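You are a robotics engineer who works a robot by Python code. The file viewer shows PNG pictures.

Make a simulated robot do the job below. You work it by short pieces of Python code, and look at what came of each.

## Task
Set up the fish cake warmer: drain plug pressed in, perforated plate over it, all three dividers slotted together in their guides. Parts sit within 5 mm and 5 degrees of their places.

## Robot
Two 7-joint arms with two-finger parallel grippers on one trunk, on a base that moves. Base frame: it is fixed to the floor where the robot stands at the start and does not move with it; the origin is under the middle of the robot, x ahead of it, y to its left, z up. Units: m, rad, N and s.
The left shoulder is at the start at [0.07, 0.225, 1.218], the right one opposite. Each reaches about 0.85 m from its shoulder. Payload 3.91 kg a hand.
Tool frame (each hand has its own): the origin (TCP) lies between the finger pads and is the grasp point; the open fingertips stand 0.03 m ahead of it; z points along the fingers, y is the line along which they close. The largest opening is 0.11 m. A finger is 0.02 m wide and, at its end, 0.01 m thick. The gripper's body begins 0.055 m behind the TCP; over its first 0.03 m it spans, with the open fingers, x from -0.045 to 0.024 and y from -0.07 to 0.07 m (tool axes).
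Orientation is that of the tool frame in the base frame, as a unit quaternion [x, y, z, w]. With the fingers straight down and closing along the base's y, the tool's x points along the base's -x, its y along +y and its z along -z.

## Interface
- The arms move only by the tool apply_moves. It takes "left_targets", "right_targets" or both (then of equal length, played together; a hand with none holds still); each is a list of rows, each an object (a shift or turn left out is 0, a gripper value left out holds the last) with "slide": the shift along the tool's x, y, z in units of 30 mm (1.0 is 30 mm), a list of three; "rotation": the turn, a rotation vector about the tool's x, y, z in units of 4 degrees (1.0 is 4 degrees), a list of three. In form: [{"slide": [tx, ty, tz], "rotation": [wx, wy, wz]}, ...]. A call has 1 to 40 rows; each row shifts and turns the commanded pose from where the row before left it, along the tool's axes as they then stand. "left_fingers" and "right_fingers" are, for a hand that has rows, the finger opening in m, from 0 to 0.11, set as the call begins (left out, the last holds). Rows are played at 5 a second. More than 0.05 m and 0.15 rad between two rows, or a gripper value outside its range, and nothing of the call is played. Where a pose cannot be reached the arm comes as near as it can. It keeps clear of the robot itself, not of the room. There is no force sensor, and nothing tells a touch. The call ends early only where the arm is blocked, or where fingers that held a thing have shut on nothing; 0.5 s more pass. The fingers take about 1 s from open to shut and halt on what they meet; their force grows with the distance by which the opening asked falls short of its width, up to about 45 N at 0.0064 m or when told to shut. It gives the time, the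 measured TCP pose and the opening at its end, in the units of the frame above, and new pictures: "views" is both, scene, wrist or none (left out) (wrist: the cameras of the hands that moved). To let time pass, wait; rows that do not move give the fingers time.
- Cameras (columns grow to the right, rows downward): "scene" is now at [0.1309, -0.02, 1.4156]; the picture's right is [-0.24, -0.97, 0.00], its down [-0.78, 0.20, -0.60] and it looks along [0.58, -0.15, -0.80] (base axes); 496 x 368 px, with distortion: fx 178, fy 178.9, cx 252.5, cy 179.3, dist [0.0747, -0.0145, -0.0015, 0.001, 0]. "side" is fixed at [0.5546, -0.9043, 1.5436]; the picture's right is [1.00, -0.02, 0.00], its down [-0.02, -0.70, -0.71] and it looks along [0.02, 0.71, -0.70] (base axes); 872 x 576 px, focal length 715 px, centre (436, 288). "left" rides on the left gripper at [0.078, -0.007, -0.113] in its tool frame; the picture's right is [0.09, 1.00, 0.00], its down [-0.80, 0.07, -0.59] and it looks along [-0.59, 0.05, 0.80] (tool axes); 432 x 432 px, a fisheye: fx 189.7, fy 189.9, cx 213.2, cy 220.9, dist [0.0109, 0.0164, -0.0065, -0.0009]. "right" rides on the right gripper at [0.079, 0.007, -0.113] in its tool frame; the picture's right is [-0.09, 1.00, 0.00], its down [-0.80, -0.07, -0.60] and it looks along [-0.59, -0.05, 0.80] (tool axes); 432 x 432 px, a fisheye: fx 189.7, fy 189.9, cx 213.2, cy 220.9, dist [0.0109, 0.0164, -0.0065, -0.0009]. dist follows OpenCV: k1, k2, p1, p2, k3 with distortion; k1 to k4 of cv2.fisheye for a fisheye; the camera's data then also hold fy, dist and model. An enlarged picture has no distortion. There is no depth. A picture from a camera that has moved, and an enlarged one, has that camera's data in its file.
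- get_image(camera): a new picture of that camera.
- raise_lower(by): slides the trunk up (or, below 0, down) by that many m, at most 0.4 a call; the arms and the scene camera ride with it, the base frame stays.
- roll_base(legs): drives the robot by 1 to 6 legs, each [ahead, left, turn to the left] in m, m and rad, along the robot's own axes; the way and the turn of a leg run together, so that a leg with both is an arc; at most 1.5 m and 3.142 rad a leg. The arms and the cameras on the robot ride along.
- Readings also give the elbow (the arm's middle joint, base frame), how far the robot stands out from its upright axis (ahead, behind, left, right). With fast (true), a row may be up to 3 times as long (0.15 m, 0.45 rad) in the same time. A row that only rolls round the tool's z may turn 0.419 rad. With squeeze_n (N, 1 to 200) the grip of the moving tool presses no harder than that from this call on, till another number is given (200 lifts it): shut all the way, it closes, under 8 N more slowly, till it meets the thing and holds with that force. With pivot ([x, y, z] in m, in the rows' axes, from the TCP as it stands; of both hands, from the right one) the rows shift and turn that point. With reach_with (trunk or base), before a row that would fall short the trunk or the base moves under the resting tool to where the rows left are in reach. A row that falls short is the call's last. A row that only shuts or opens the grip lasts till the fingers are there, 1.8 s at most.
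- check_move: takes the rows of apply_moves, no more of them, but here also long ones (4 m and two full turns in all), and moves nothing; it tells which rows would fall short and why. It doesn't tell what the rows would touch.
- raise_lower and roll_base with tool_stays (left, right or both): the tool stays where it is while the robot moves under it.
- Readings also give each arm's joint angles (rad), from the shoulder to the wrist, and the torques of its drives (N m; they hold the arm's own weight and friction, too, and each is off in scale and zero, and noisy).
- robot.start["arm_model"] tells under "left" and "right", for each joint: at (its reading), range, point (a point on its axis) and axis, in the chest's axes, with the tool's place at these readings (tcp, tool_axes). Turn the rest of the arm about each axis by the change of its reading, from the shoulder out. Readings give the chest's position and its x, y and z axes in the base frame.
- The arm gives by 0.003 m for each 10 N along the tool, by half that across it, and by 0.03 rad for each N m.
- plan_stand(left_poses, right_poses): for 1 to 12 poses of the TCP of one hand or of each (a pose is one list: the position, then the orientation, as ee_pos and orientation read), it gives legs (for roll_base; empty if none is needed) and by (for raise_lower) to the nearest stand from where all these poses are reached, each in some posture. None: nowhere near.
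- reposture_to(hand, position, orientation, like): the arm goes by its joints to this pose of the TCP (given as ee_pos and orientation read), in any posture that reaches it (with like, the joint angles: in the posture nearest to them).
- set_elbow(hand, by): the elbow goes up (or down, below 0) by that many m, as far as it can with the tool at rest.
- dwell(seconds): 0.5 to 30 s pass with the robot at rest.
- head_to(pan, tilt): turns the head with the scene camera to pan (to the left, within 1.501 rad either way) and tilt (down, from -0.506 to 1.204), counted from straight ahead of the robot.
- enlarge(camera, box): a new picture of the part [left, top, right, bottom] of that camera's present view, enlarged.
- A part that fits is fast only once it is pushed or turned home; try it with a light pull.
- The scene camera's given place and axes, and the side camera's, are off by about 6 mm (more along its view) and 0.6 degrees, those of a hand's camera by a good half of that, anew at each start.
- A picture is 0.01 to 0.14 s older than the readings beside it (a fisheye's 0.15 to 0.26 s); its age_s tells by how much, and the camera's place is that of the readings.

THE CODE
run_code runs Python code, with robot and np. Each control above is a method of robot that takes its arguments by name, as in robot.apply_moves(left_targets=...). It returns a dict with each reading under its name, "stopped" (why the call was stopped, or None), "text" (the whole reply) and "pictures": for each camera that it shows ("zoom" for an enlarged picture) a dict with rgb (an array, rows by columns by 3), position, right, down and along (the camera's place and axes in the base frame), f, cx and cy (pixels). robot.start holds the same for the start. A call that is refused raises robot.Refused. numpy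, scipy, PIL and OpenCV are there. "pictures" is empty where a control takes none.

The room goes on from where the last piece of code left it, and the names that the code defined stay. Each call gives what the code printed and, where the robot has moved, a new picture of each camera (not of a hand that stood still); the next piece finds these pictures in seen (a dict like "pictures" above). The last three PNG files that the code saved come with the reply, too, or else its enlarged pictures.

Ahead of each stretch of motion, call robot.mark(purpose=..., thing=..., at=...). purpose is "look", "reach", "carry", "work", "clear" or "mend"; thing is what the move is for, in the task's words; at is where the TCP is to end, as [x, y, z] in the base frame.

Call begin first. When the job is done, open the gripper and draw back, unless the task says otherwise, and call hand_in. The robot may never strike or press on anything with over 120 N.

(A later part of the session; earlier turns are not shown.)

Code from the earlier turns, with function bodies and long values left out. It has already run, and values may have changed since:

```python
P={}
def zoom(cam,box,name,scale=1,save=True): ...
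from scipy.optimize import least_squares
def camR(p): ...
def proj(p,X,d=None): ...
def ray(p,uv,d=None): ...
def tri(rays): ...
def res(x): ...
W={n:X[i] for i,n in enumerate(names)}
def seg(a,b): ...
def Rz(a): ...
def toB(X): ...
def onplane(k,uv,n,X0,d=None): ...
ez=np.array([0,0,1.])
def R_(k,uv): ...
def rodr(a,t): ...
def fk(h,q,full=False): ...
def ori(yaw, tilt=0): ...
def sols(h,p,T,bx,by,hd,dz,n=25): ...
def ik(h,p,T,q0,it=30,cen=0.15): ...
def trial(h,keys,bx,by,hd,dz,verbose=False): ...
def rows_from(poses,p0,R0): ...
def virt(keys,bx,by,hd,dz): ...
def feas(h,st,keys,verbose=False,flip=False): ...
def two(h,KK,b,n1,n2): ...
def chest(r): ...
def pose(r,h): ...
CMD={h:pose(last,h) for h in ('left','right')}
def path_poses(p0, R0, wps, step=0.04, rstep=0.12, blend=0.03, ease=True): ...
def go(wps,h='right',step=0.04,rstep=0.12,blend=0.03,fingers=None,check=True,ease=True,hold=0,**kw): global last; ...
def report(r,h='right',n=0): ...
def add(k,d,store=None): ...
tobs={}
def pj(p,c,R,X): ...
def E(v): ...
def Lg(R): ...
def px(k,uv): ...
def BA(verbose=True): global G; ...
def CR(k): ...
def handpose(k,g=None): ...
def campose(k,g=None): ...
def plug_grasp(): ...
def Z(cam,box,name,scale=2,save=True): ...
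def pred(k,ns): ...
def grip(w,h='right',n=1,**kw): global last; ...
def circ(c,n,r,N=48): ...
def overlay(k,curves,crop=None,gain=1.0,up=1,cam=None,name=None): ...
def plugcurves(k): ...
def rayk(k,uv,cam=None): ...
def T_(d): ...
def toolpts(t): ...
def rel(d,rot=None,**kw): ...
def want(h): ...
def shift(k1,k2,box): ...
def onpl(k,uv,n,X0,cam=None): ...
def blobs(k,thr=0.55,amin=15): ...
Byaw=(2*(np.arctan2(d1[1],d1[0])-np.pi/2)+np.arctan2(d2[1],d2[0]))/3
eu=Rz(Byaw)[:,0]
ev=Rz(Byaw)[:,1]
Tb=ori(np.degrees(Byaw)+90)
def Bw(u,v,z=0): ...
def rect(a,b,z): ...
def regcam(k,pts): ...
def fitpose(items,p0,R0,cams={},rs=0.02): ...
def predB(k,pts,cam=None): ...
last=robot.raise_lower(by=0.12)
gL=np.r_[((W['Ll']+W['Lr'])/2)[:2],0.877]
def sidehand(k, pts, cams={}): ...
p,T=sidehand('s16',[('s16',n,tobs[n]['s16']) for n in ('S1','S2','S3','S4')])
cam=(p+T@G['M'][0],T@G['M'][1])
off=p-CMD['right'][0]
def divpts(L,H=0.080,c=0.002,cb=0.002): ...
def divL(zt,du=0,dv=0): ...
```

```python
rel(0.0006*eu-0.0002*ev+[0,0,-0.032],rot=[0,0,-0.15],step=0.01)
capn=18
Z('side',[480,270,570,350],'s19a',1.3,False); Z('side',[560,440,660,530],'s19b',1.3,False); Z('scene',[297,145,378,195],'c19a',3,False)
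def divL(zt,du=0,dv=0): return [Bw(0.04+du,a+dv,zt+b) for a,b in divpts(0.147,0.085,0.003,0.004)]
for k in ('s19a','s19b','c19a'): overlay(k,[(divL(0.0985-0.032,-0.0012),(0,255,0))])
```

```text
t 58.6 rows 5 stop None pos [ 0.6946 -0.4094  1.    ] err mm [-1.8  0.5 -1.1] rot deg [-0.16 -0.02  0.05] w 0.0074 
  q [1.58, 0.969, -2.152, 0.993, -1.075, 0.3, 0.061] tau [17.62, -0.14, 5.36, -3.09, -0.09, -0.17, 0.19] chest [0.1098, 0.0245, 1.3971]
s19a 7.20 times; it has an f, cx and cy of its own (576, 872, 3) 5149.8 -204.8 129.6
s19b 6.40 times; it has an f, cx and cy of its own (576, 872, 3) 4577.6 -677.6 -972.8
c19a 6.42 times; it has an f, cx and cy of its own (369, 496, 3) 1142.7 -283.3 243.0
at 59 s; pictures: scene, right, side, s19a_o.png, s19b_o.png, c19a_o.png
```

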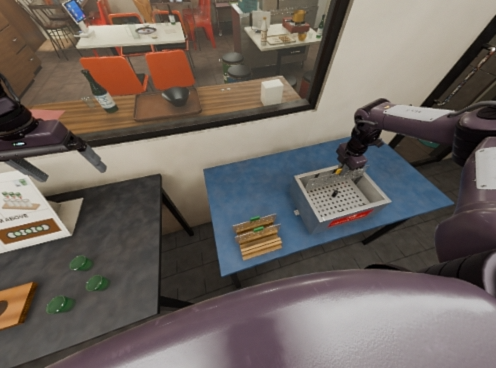

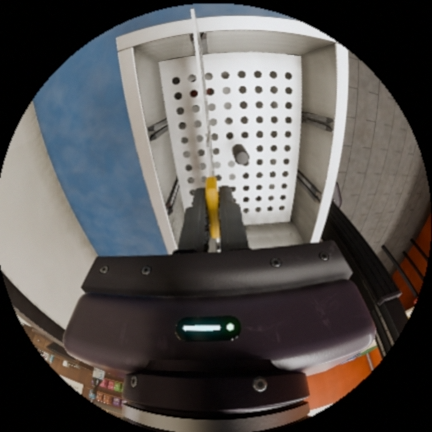

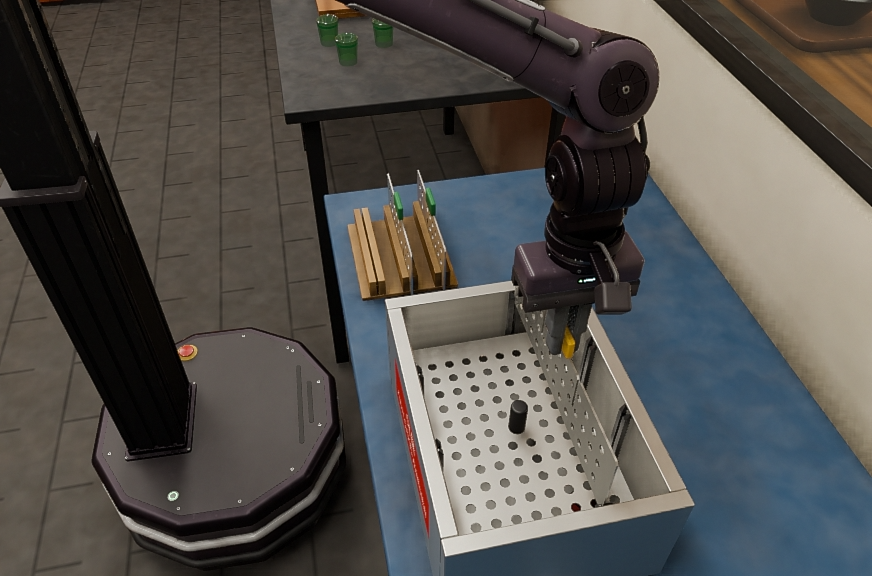

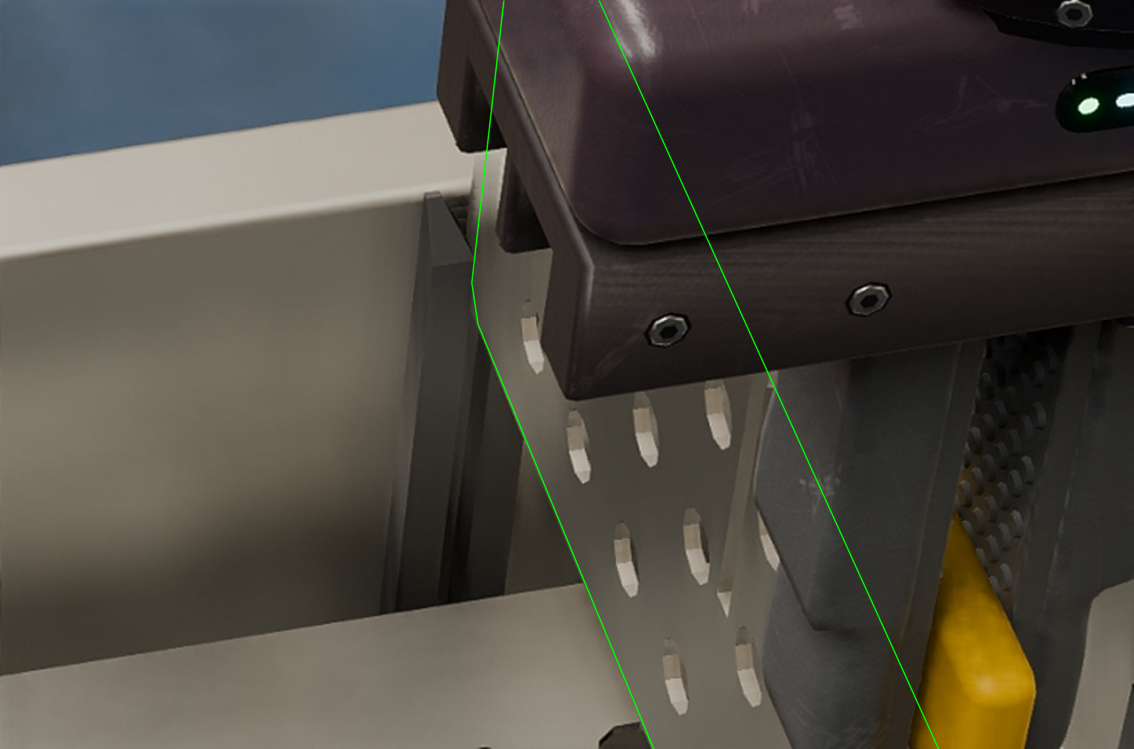

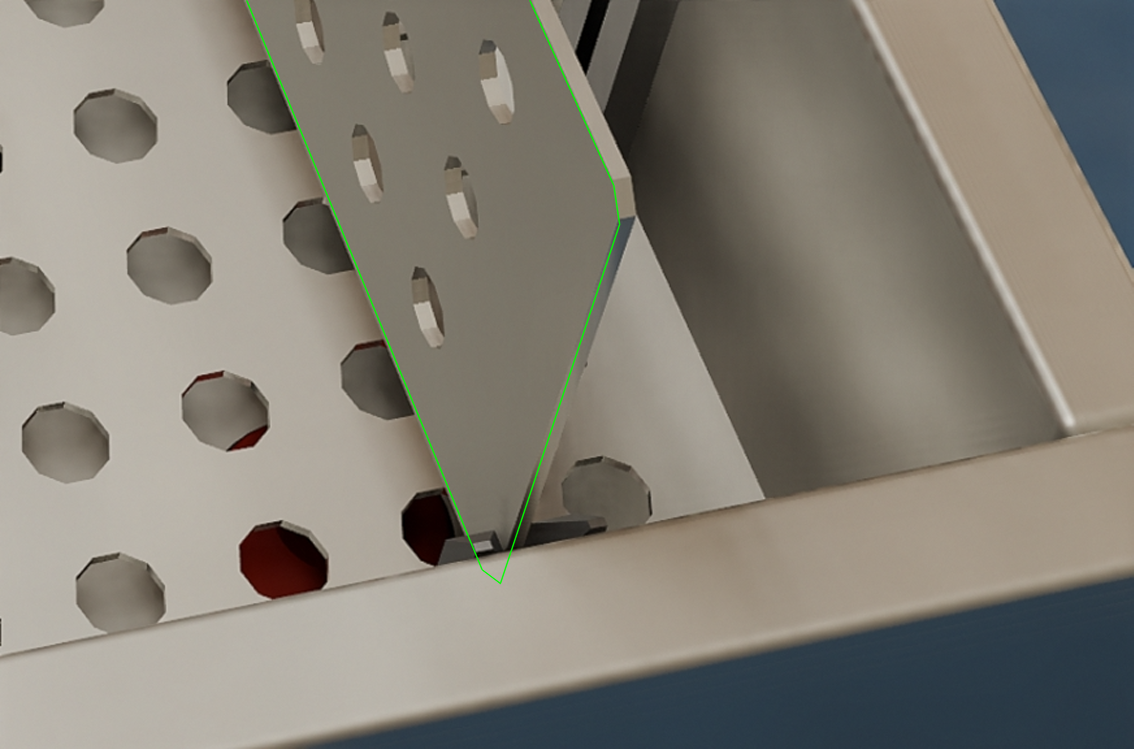

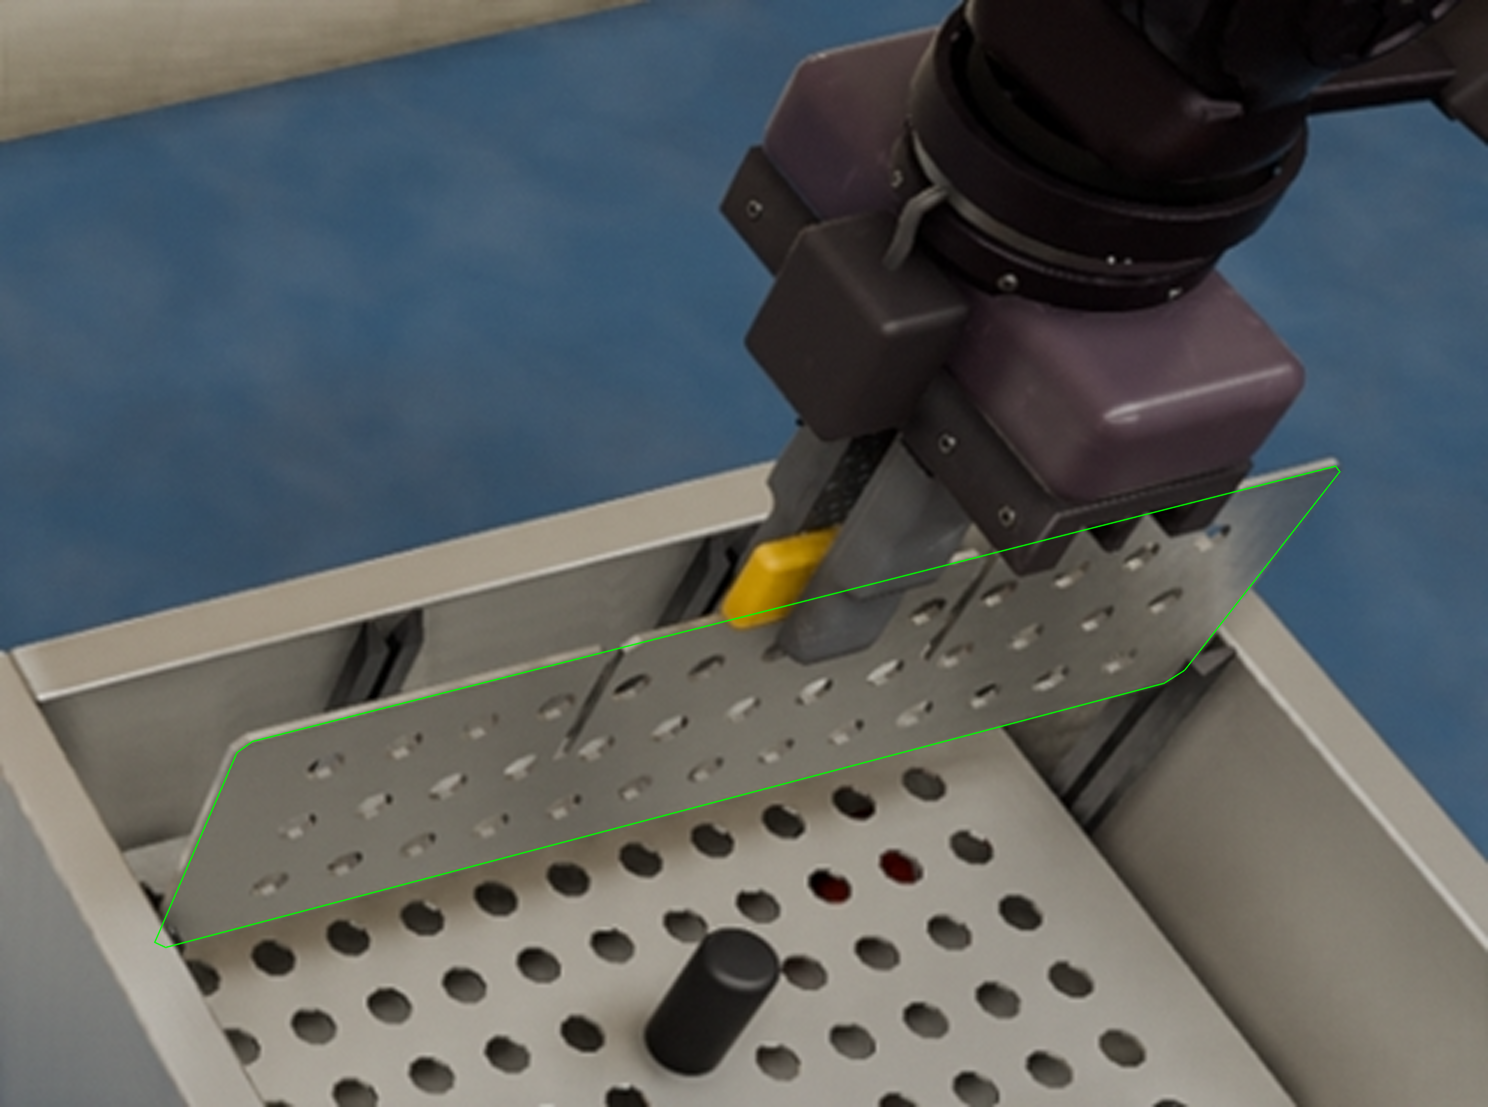

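```python
rel(-0.001*ev+[0,0,-0.0562],step=0.013)
capn=19
Z('side',[480,270,570,350],'s20a',1.3,False); Z('side',[540,440,650,530],'s20b',1.3,False); Z('scene',[294,150,375,200],'c20a',3,False)
for k in ('s20a','s20b','c20a'): overlay(k,[(divL(0.0116,-0.0012),(0,255,0))]+([(rect(0.123,0.167,0),(255,255,0))] if k[0]=='c' else []))
```

```text
t 60.4 rows 7 stop None pos [ 0.6957 -0.4116  0.9436] err mm [-0.9 -0.8 -1.3] rot deg [-0.25  0.06  0.05] w 0.0074 
  q [1.412, 0.88, -2.138, 0.845, -0.956, 0.346, 0.07] tau [17.94, 2.24, 4.72, -3.64, 0.05, 0.02, 0.19] chest [0.1098, 0.0247, 1.3971]
s20a 7.20 times; it has an f, cx and cy of its own (576, 872, 3) 5149.8 -204.8 129.6
s20b 6.40 times; it has an f, cx and cy of its own (576, 872, 3) 4577.6 -581.6 -972.8
c20a 6.40 times; it has an f, cx and cy of its own (369, 496, 3) 1139.3 -263.7 211.5
at 60 s; pictures: scene, right, side, s20a_o.png, s20b_o.png, c20a_o.png
```

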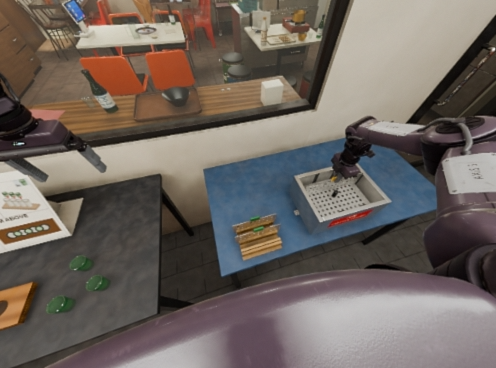

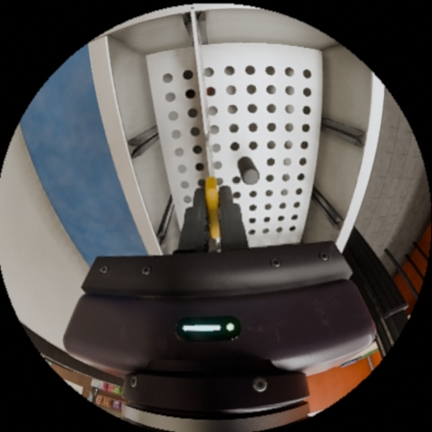

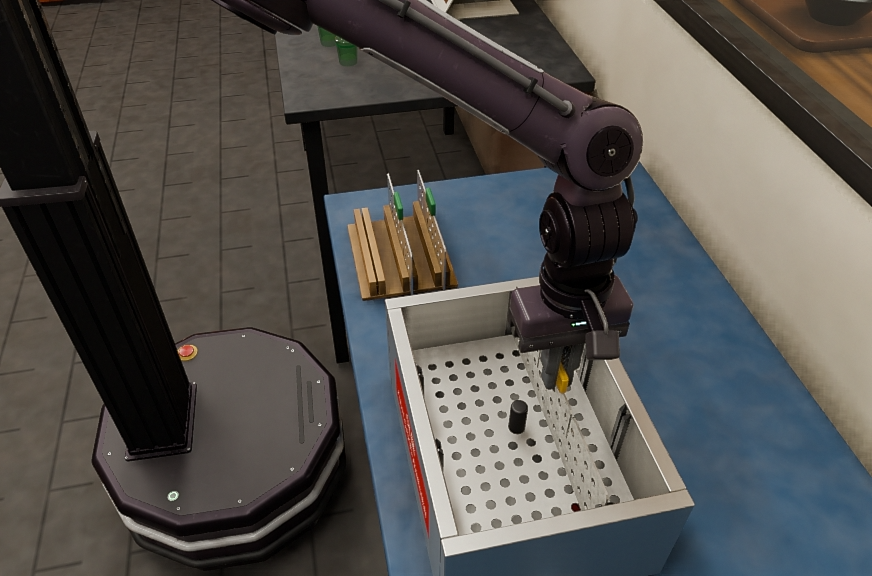

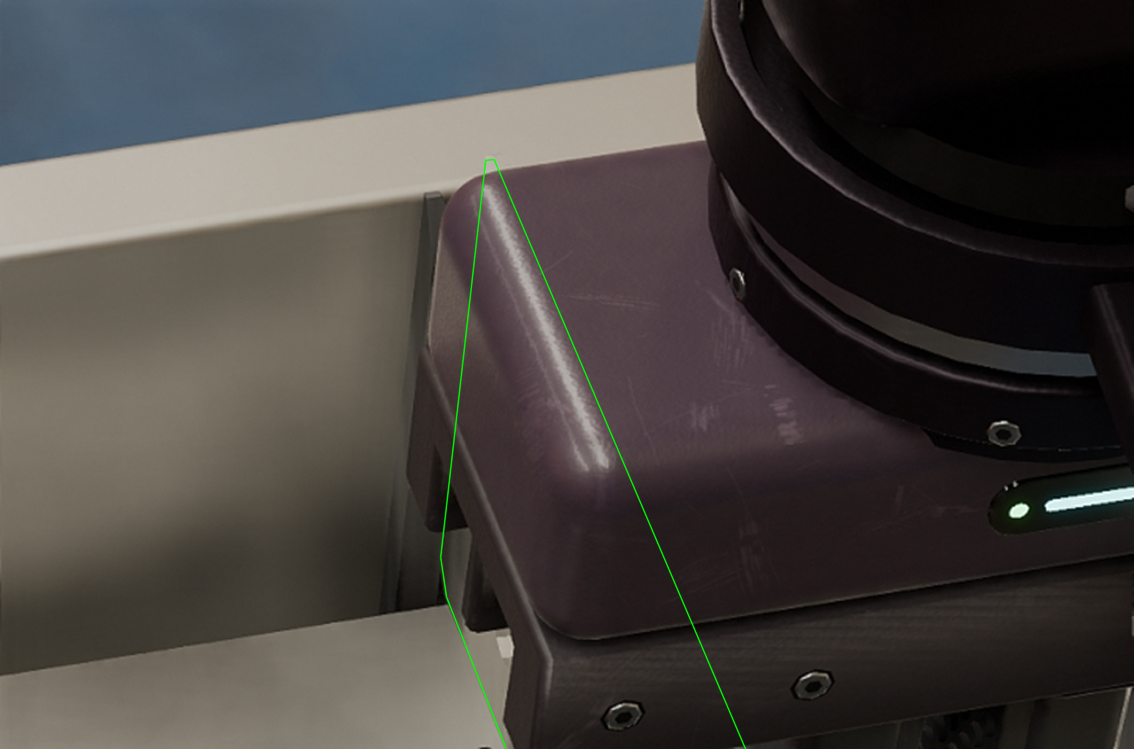

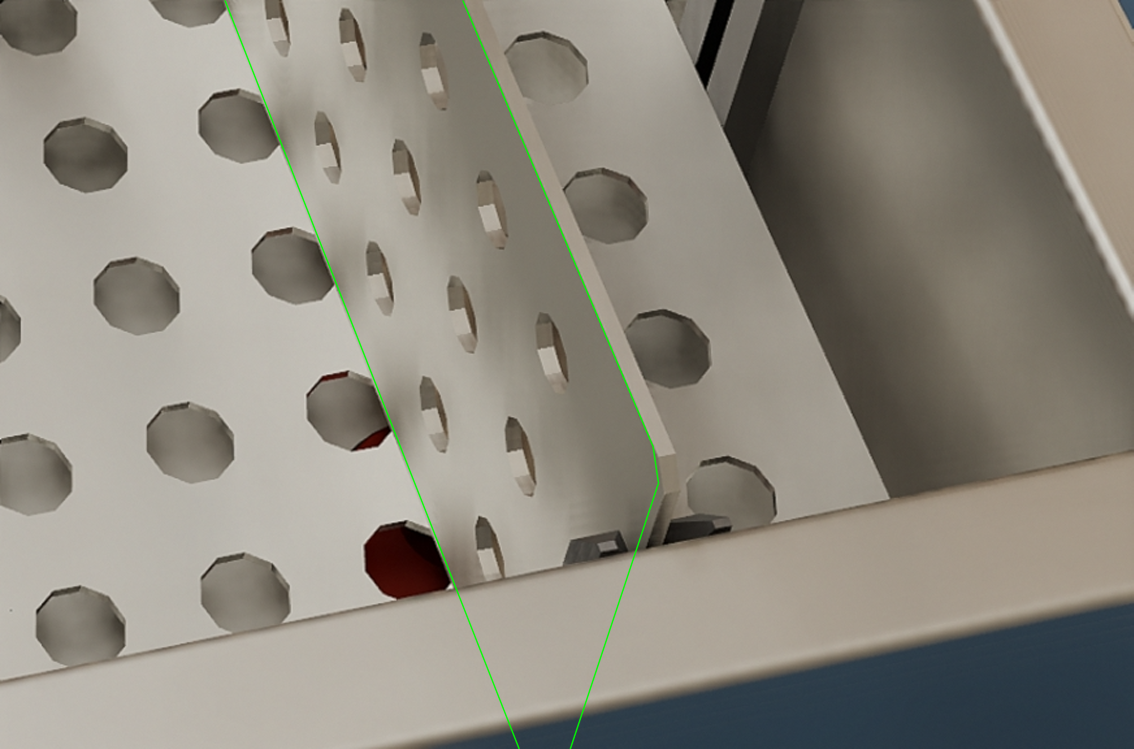

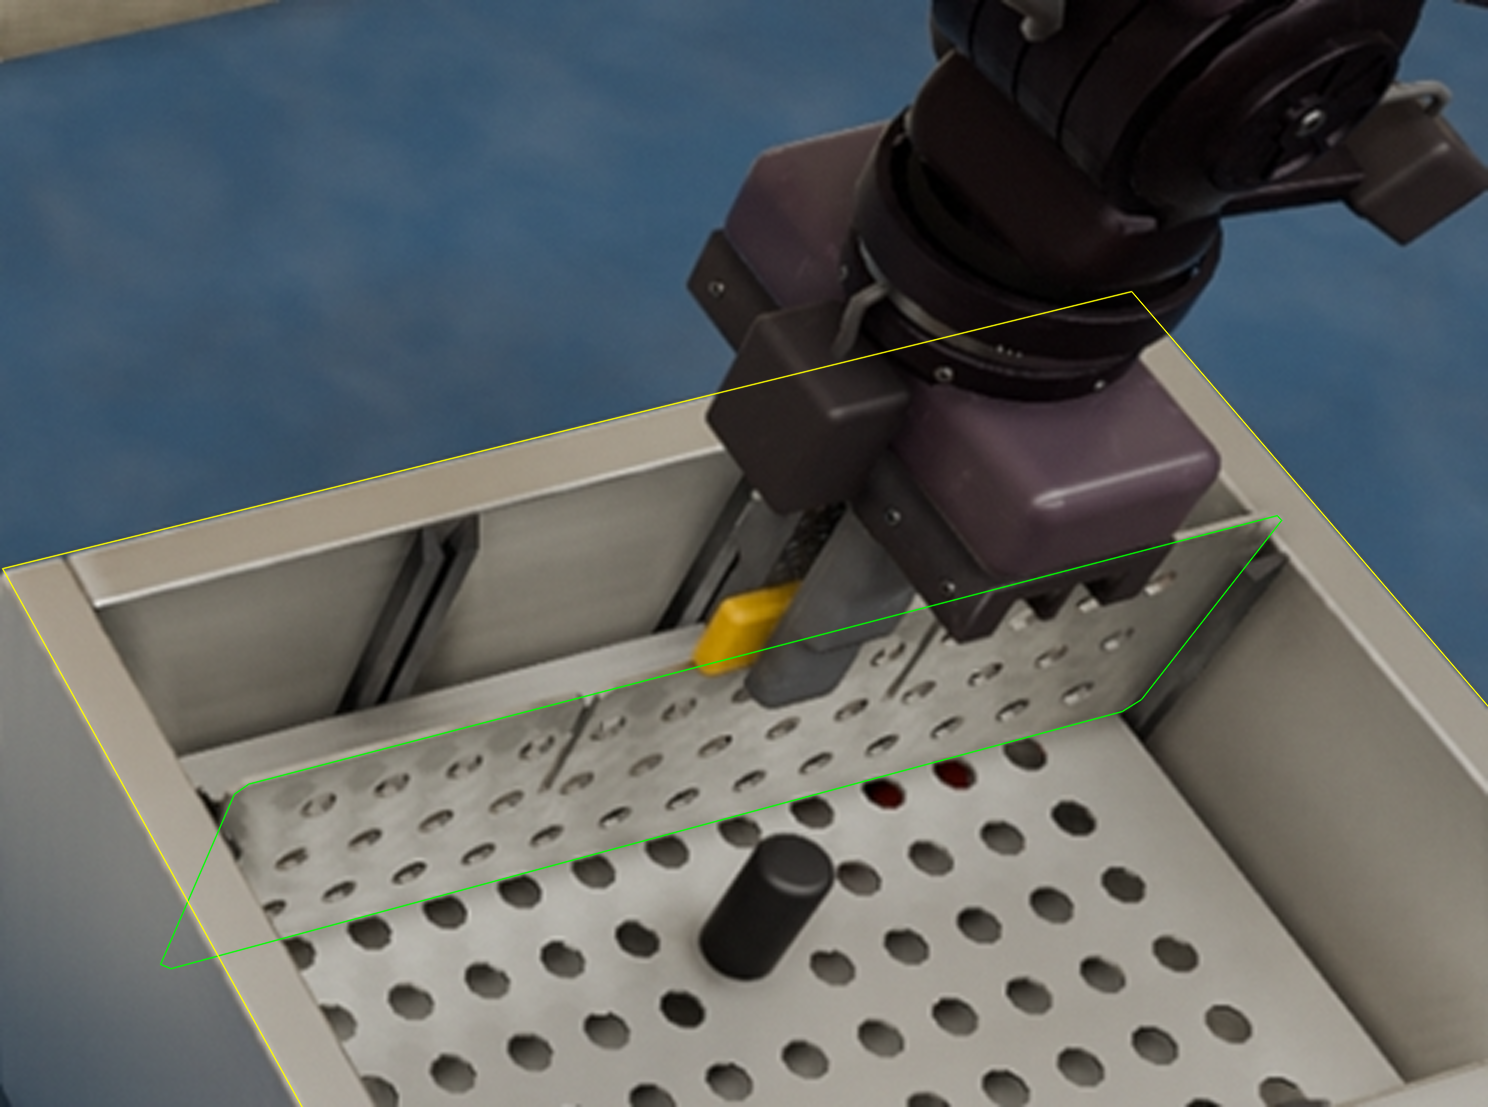

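```python
robot.mark(purpose='work',thing='long divider',at=[float(a) for a in CMD['right'][0]+[0,0,-0.001]])
rel([0,0,-0.003],step=0.01,check=False)
capn=20
Z('side',[480,270,570,350],'s21a',1.3,False); Z('side',[540,440,650,530],'s21b',1.3,False); Z('scene',[294,150,375,200],'c21a',3,False)
print(shift('s20b','s21b',(470,160,580,410)), shift('s20a','s21a',(980,410,1120,540)))
predB('s21b',[(.04,-.11,0),(.04,-.11,-0.001)])
Z('right',[100,25,400,250],'r21',3)
```

```text
t 60.8 rows 1 stop None pos [ 0.6947 -0.411   0.9447] err mm [-1.9 -0.2  2.8] rot deg [-0.23 -0.1   0.05] w 0.0074 
  q [1.408, 0.876, -2.136, 0.838, -0.953, 0.349, 0.068] tau [15.05, 1.62, 3.46, -2.33, 0.0, 0.23, 0.17] chest [0.1079, 0.025, 1.3961]
s21a 7.20 times; it has an f, cx and cy of its own (576, 872, 3) 5149.8 -204.8 129.6
s21b 6.40 times; it has an f, cx and cy of its own (576, 872, 3) 4577.6 -581.6 -972.8
c21a 6.40 times; it has an f, cx and cy of its own (369, 496, 3) 1139.3 -263.7 211.5
(array([0.0599, 2.636 ]), 0.963217556476593) (array([-2.3086,  4.1131]), 0.9899571537971497)
s21b [((0.04, -0.11, 0), [538.6, 242.8]), ((0.04, -0.11, -0.001), [537.3, 247.2])]
r21 0.53 times; it has an f, cx and cy of its own (432, 432, 3) 100.7 215.8 215.8
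at 61 s; pictures: scene, side, r21.png
```

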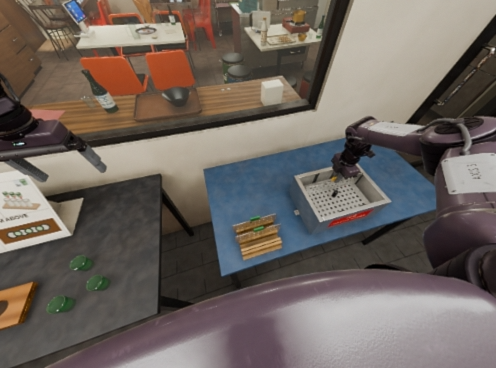

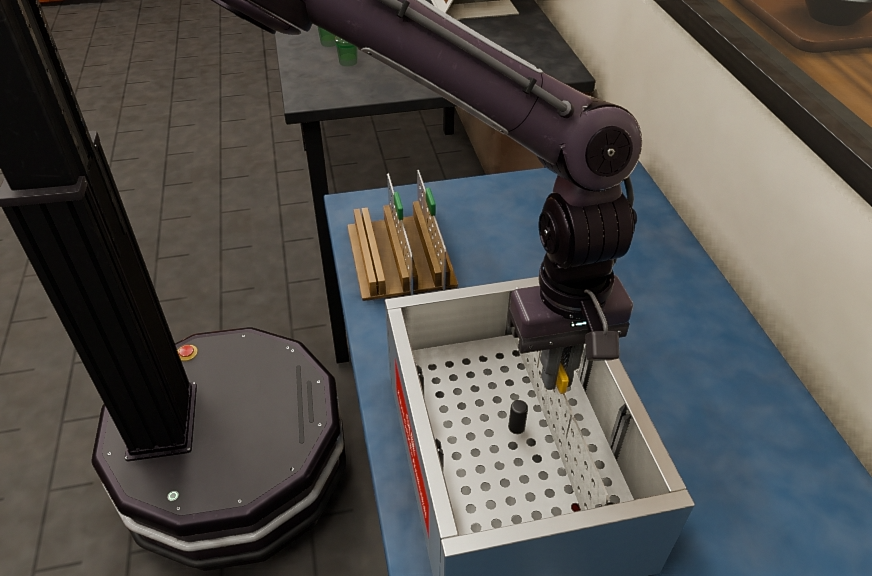

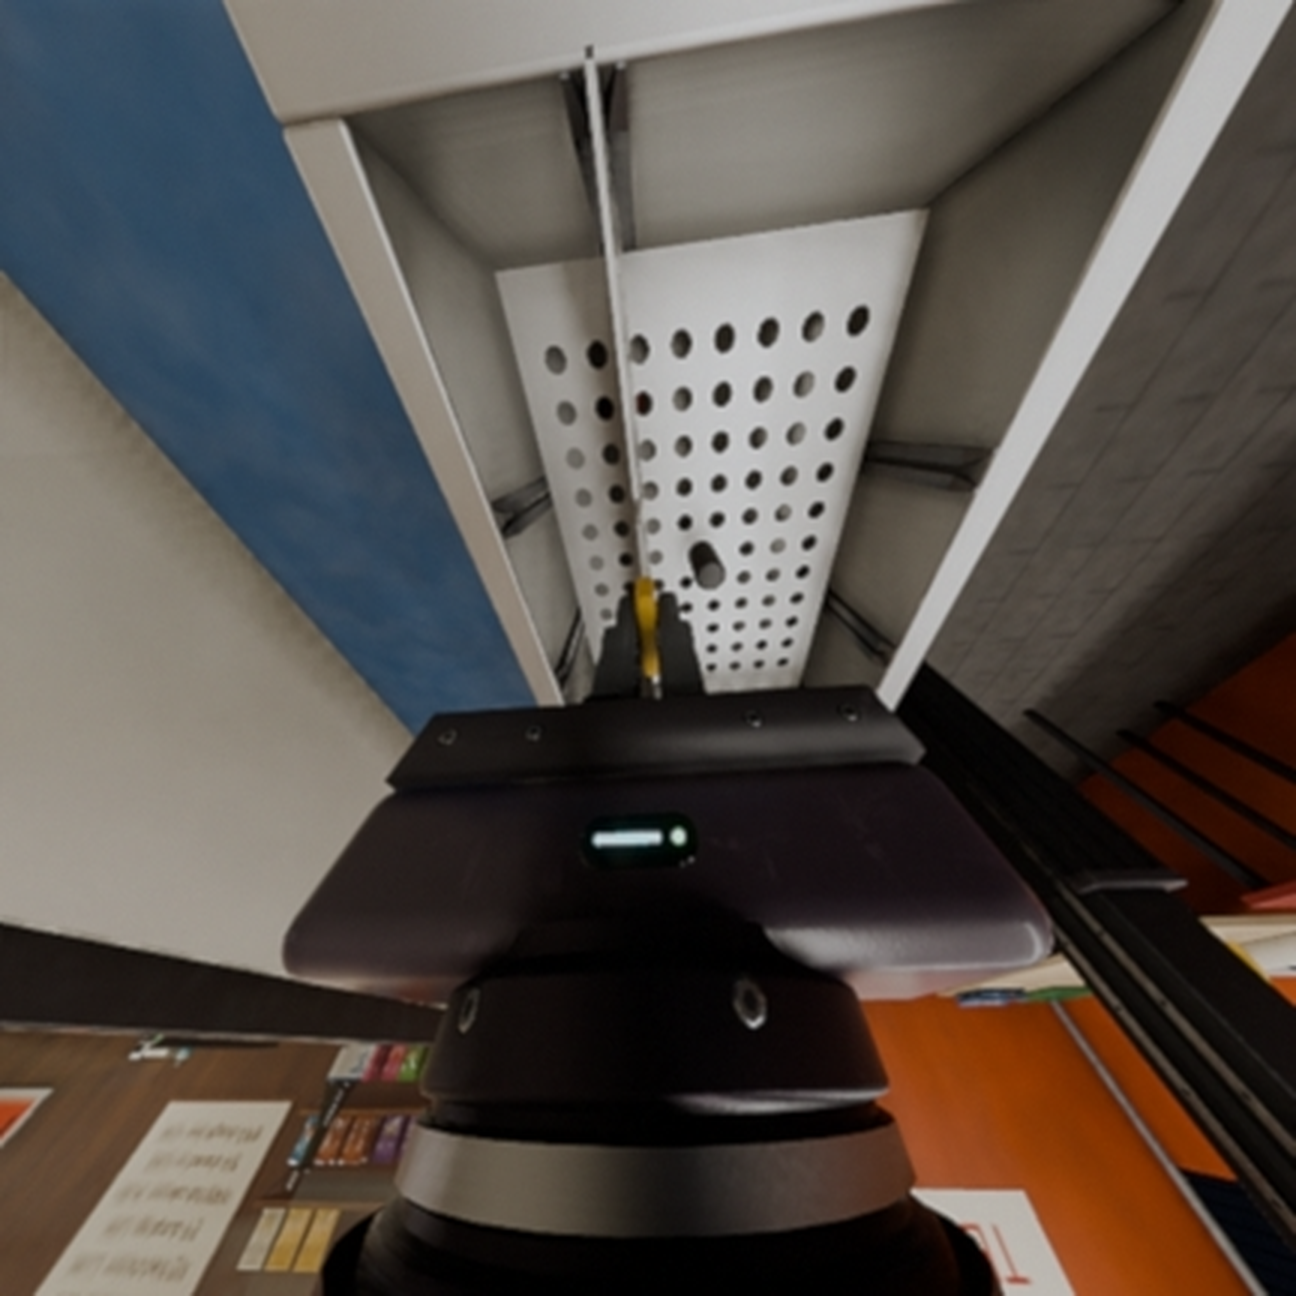

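```python
p,R=CMD['right']
robot.mark(purpose='clear',thing='long divider',at=[float(p[0]),float(p[1]),1.0])
grip(0.036)
gA=np.r_[((W['Al']+W['Ar'])/2)[:2],0.877]; gB=np.r_[((W['Bl']+W['Br'])/2)[:2],0.877]
Tg=E(np.radians([0.2,0,0]))@ori(np.degrees(Byaw)+90.05)
robot.mark(purpose='reach',thing='first short divider',at=[float(a) for a in gA])
go([([p[0],p[1],1.02],R),([gA[0],gA[1],0.965],Tg),(gA,Tg)],blend=0.03,step=0.045)
capn=21
Z('right',[125,60,305,245],'r22'); Z('side',[330,115,470,265],'s22',1.5); Z('side',[480,280,660,520],'s22b',2)
def tabcheck(k,n):
    p,T=handpose(k); print('ends in tool',T.T@(W[n+'l']-p),T.T@(W[n+'r']-p))
    overlay(k,[([p+T@np.array([x,0,z]) for x,z in [(0.102,0.023),(0.0215,0.023),(0.0215,-0.002),(-0.0215,-0.002)]],(255,0,0))],name=k)
tabcheck('r22','A')
```

```text
t 62.0 rows 0 stop None pos [ 0.694  -0.4116  0.9419] err mm [-2.6 -0.8 -0. ] rot deg [ 0.02 -0.16 -0.04] w 0.0354 
  q [1.403, 0.88, -2.135, 0.838, -0.948, 0.353, 0.066] tau [16.22, 1.4, 3.75, -2.96, -0.02, 0.02, 0.12] chest [0.108, 0.0248, 1.396]
t 66.0 rows 15 stop None pos [ 0.5125 -0.0308  0.8784] err mm [-0.9  0.3  1.4] rot deg [-0.11 -0.07 -0.14] w 0.0354 
  q [1.258, 0.489, -2.046, 1.597, -0.946, -0.291, 1.044] tau [14.71, 0.24, 5.8, 1.98, 0.07, -0.07, 0.11] chest [0.1081, 0.0275, 1.3963]
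r22 1.65 times; it has an f, cx and cy of its own (432, 432, 3) 313.5 210.6 387.9
s22 3.84 times; it has an f, cx and cy of its own (576, 872, 3) 2746.6 574.2 664.3
s22b 2.40 times; it has an f, cx and cy of its own (576, 872, 3) 1716.6 114.4 19.2
ends in tool [-0.1026 -0.0005  0.0247] [ 0.1015 -0.0008  0.0245]
at 66 s; pictures: scene, right, side, s22.png, s22b.png, r22.png
```

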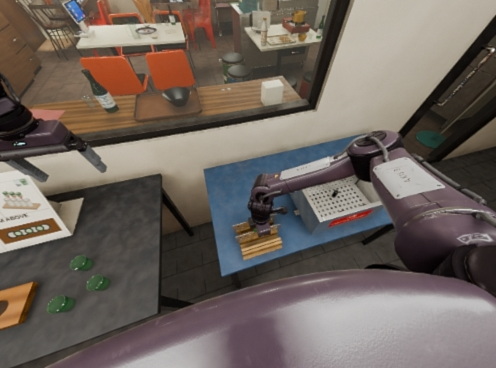

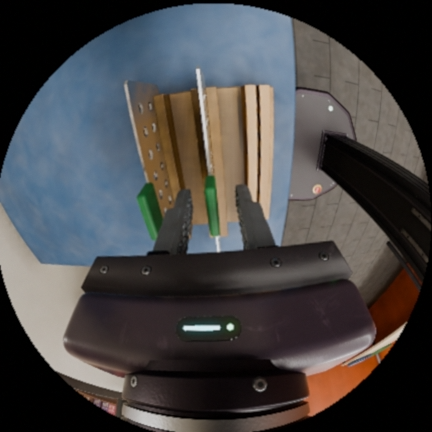

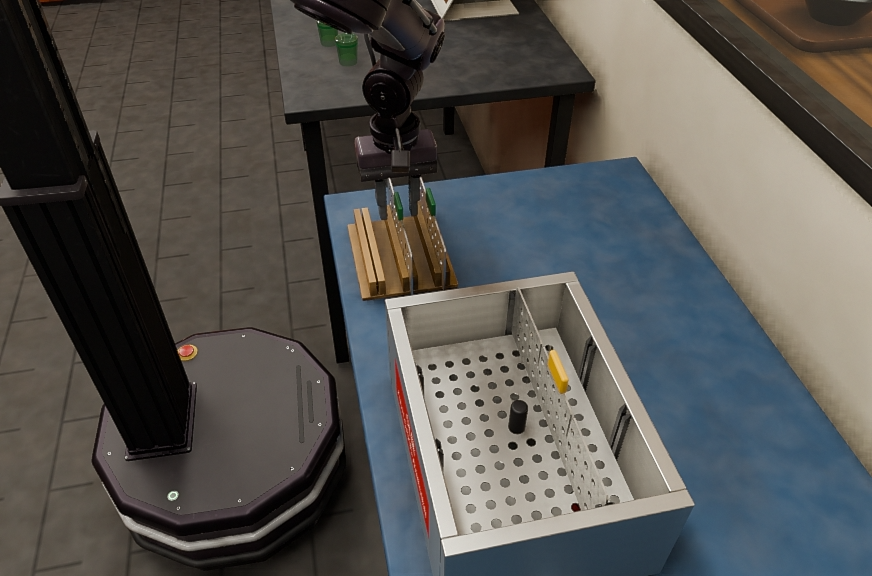

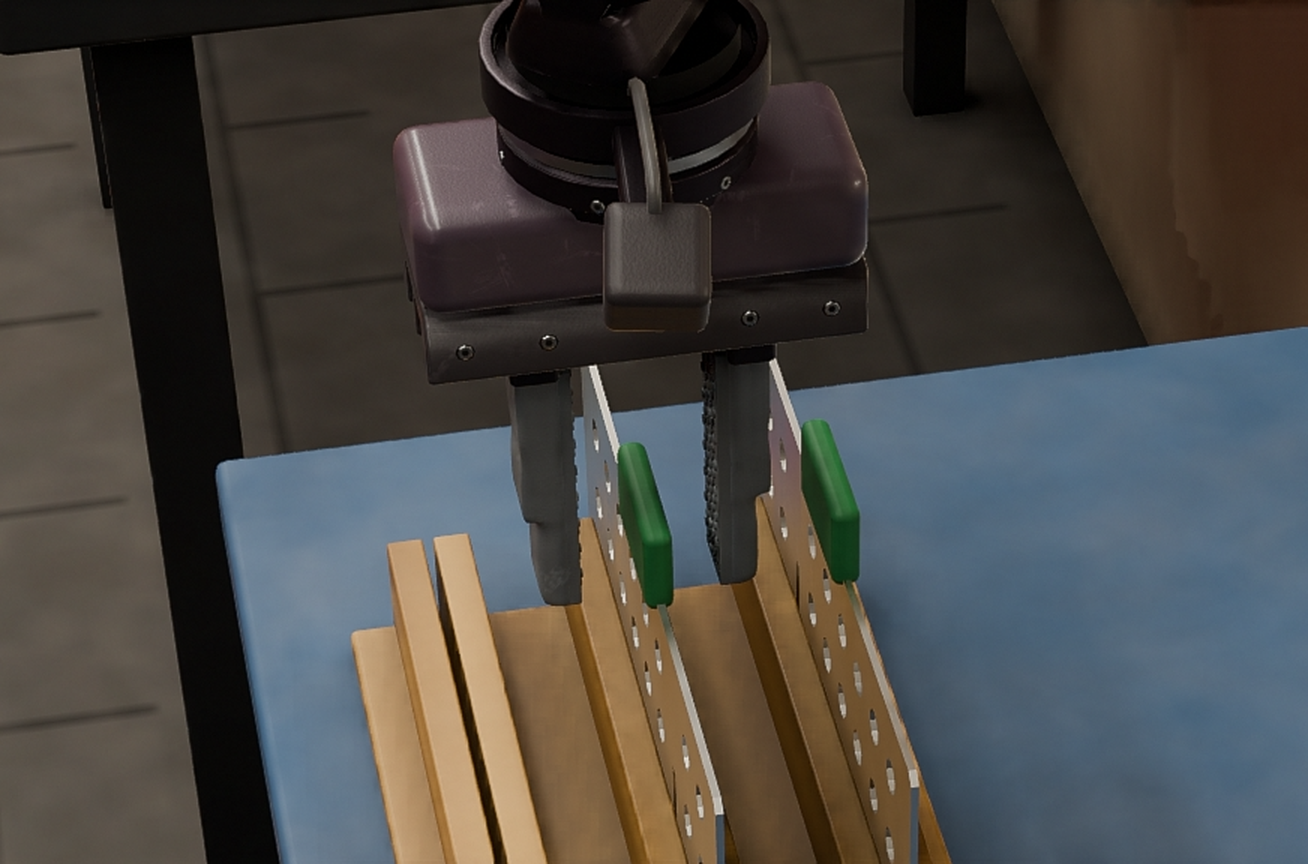

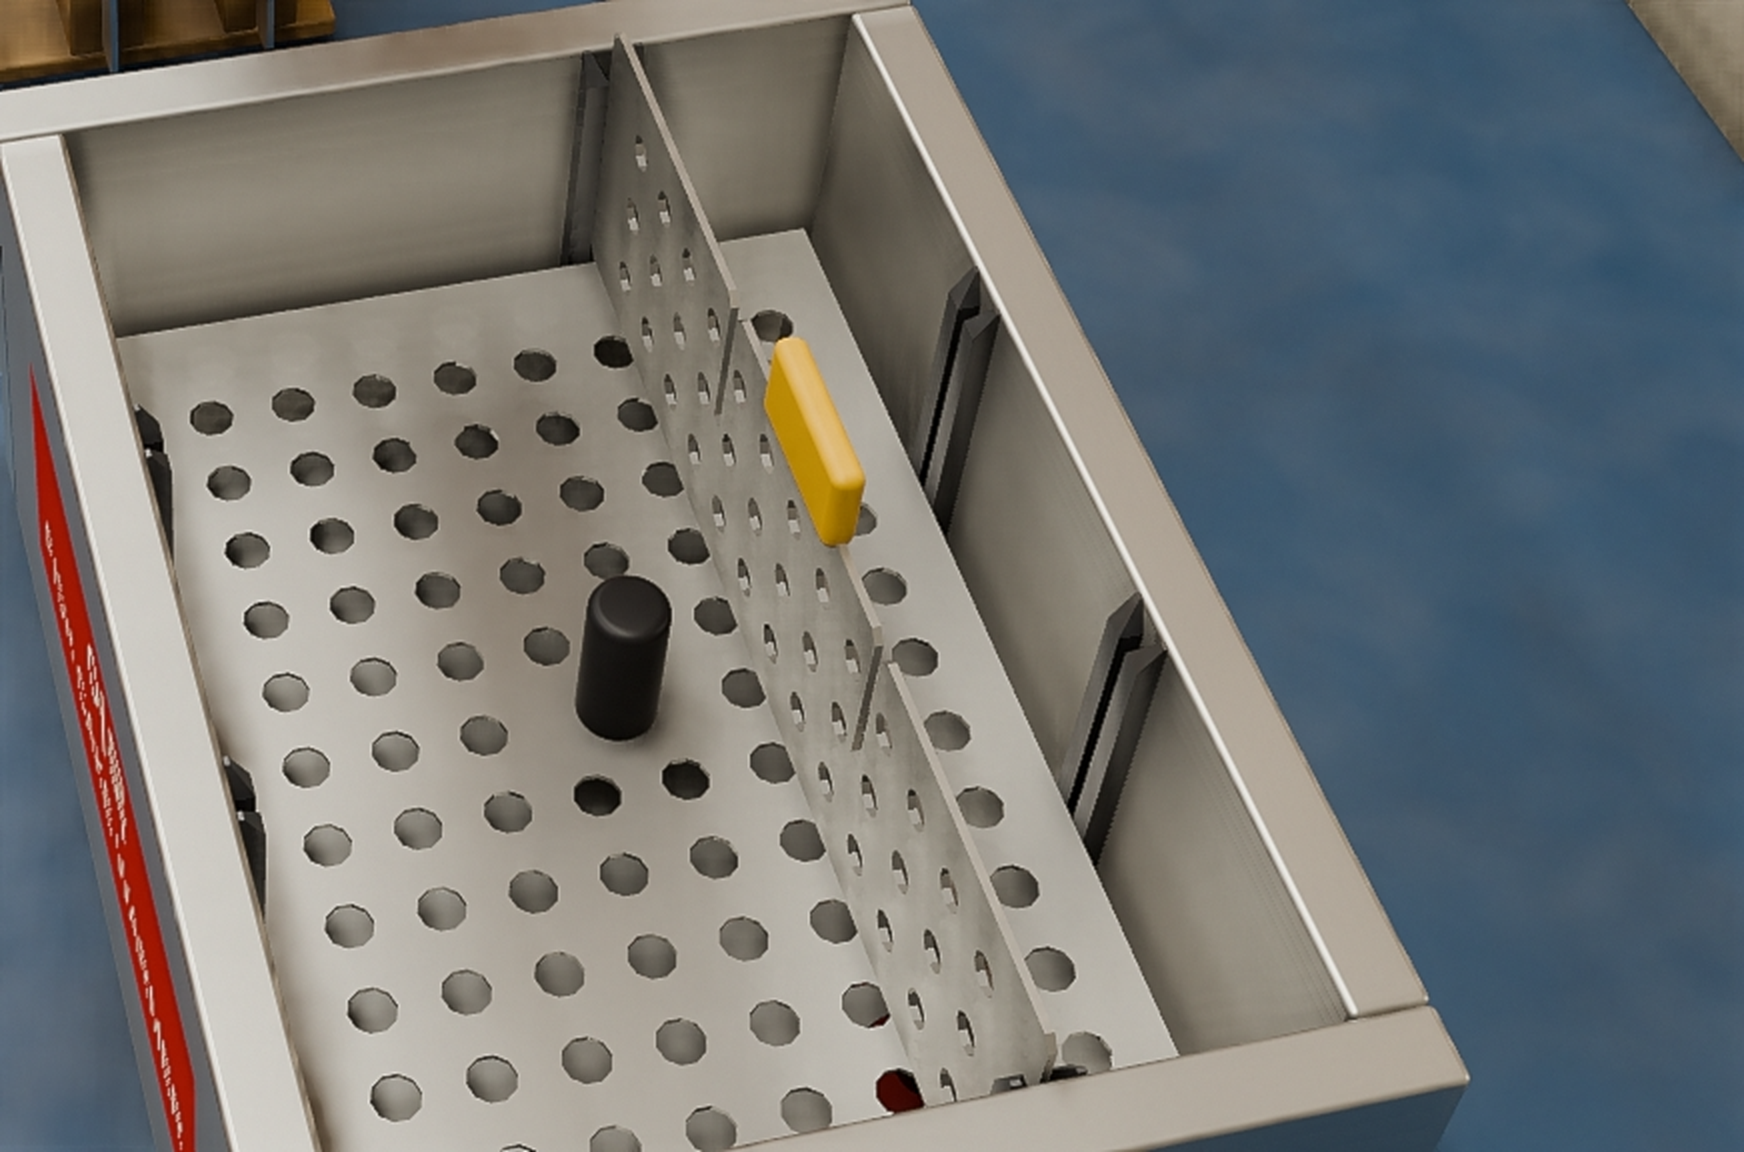

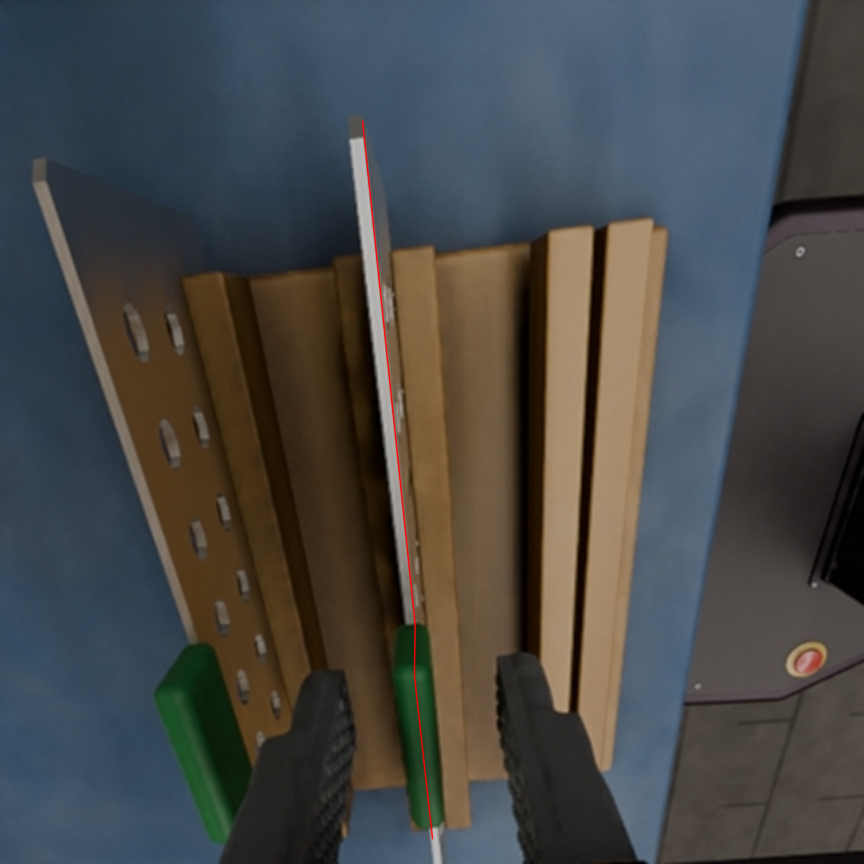

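```python
grip(0.0)
TA=ori(np.degrees(Byaw)+180)
def divS(v,zt,du=0,dv=0):
    o=divpts(0.102,0.085,0.003,0.004); o=o[:-2]+[(0.038,-0.085),(0.038,-0.041),(0.042,-0.041),(0.042,-0.085)]+o[-2:]
    return [Bw(a+du,v+dv,zt+b) for a,b in o]
if 0.003<last['right_gripper_width']<0.012:
    robot.mark(purpose='carry',thing='first short divider',at=[float(a) for a in Bw(0,0.05,0.034)])
    p0,R0=CMD['right']
    go([([p0[0],p0[1],1.03],R0),(Bw(0,0.11,0.147),TA),(Bw(0.0007,0.05,0.147),TA),(Bw(0.0007,0.05,0.127),TA)],blend=0.03,step=0.035)
    capn=22
    Z('right',[125,60,305,245],'r23',2.5,False); Z('side',[405,250,630,400],'s23',1.9,False); Z('scene',[294,150,385,228],'c23',3,False)
    overlay('r23',[(divS(0.05,0.103),(255,0,0))]); overlay('s23',[(divS(0.05,0.103,0,-0.0012),(0,255,0))]); overlay('c23',[(divS(0.05,0.103,0,0.0012),(0,255,0)),(rect(0.123,0.167,0),(255,255,0))])
```

```text
t 67.0 rows 0 stop None pos [ 0.5142 -0.0338  0.8765] err mm [ 0.8 -2.7 -0.5] rot deg [-0.05  0.18 -0.14] w 0.0078 
  q [1.26, 0.489, -2.046, 1.595, -0.948, -0.29, 1.042] tau [14.78, -0.34, 5.59, 2.46, -0.06, -0.05, 0.16] chest [0.1081, 0.0274, 1.3963]
t 72.5 rows 22 stop None pos [ 0.6454 -0.3701  1.0381] err mm [-2.1 -1.7 -0. ] rot deg [-0.34 -0.03 -0.38] w 0.0078 
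  q [1.787, 1.157, -2.196, 1.41, -1.157, 0.145, -1.346] tau [13.86, -4.11, 7.28, -1.42, -0.07, -0.06, 0.21] chest [0.1087, 0.0244, 1.3966]
r23 1.65 times; it has an f, cx and cy of its own (432, 432, 3) 313.5 210.6 387.9
s23 3.84 times; it has an f, cx and cy of its own (576, 872, 3) 2746.6 123.0 145.9
c23 4.79 times; it has an f, cx and cy of its own (369, 496, 3) 852.3 -156.5 138.6
at 73 s; pictures: scene, right, side, r23_o.png, s23_o.png, c23_o.png
```

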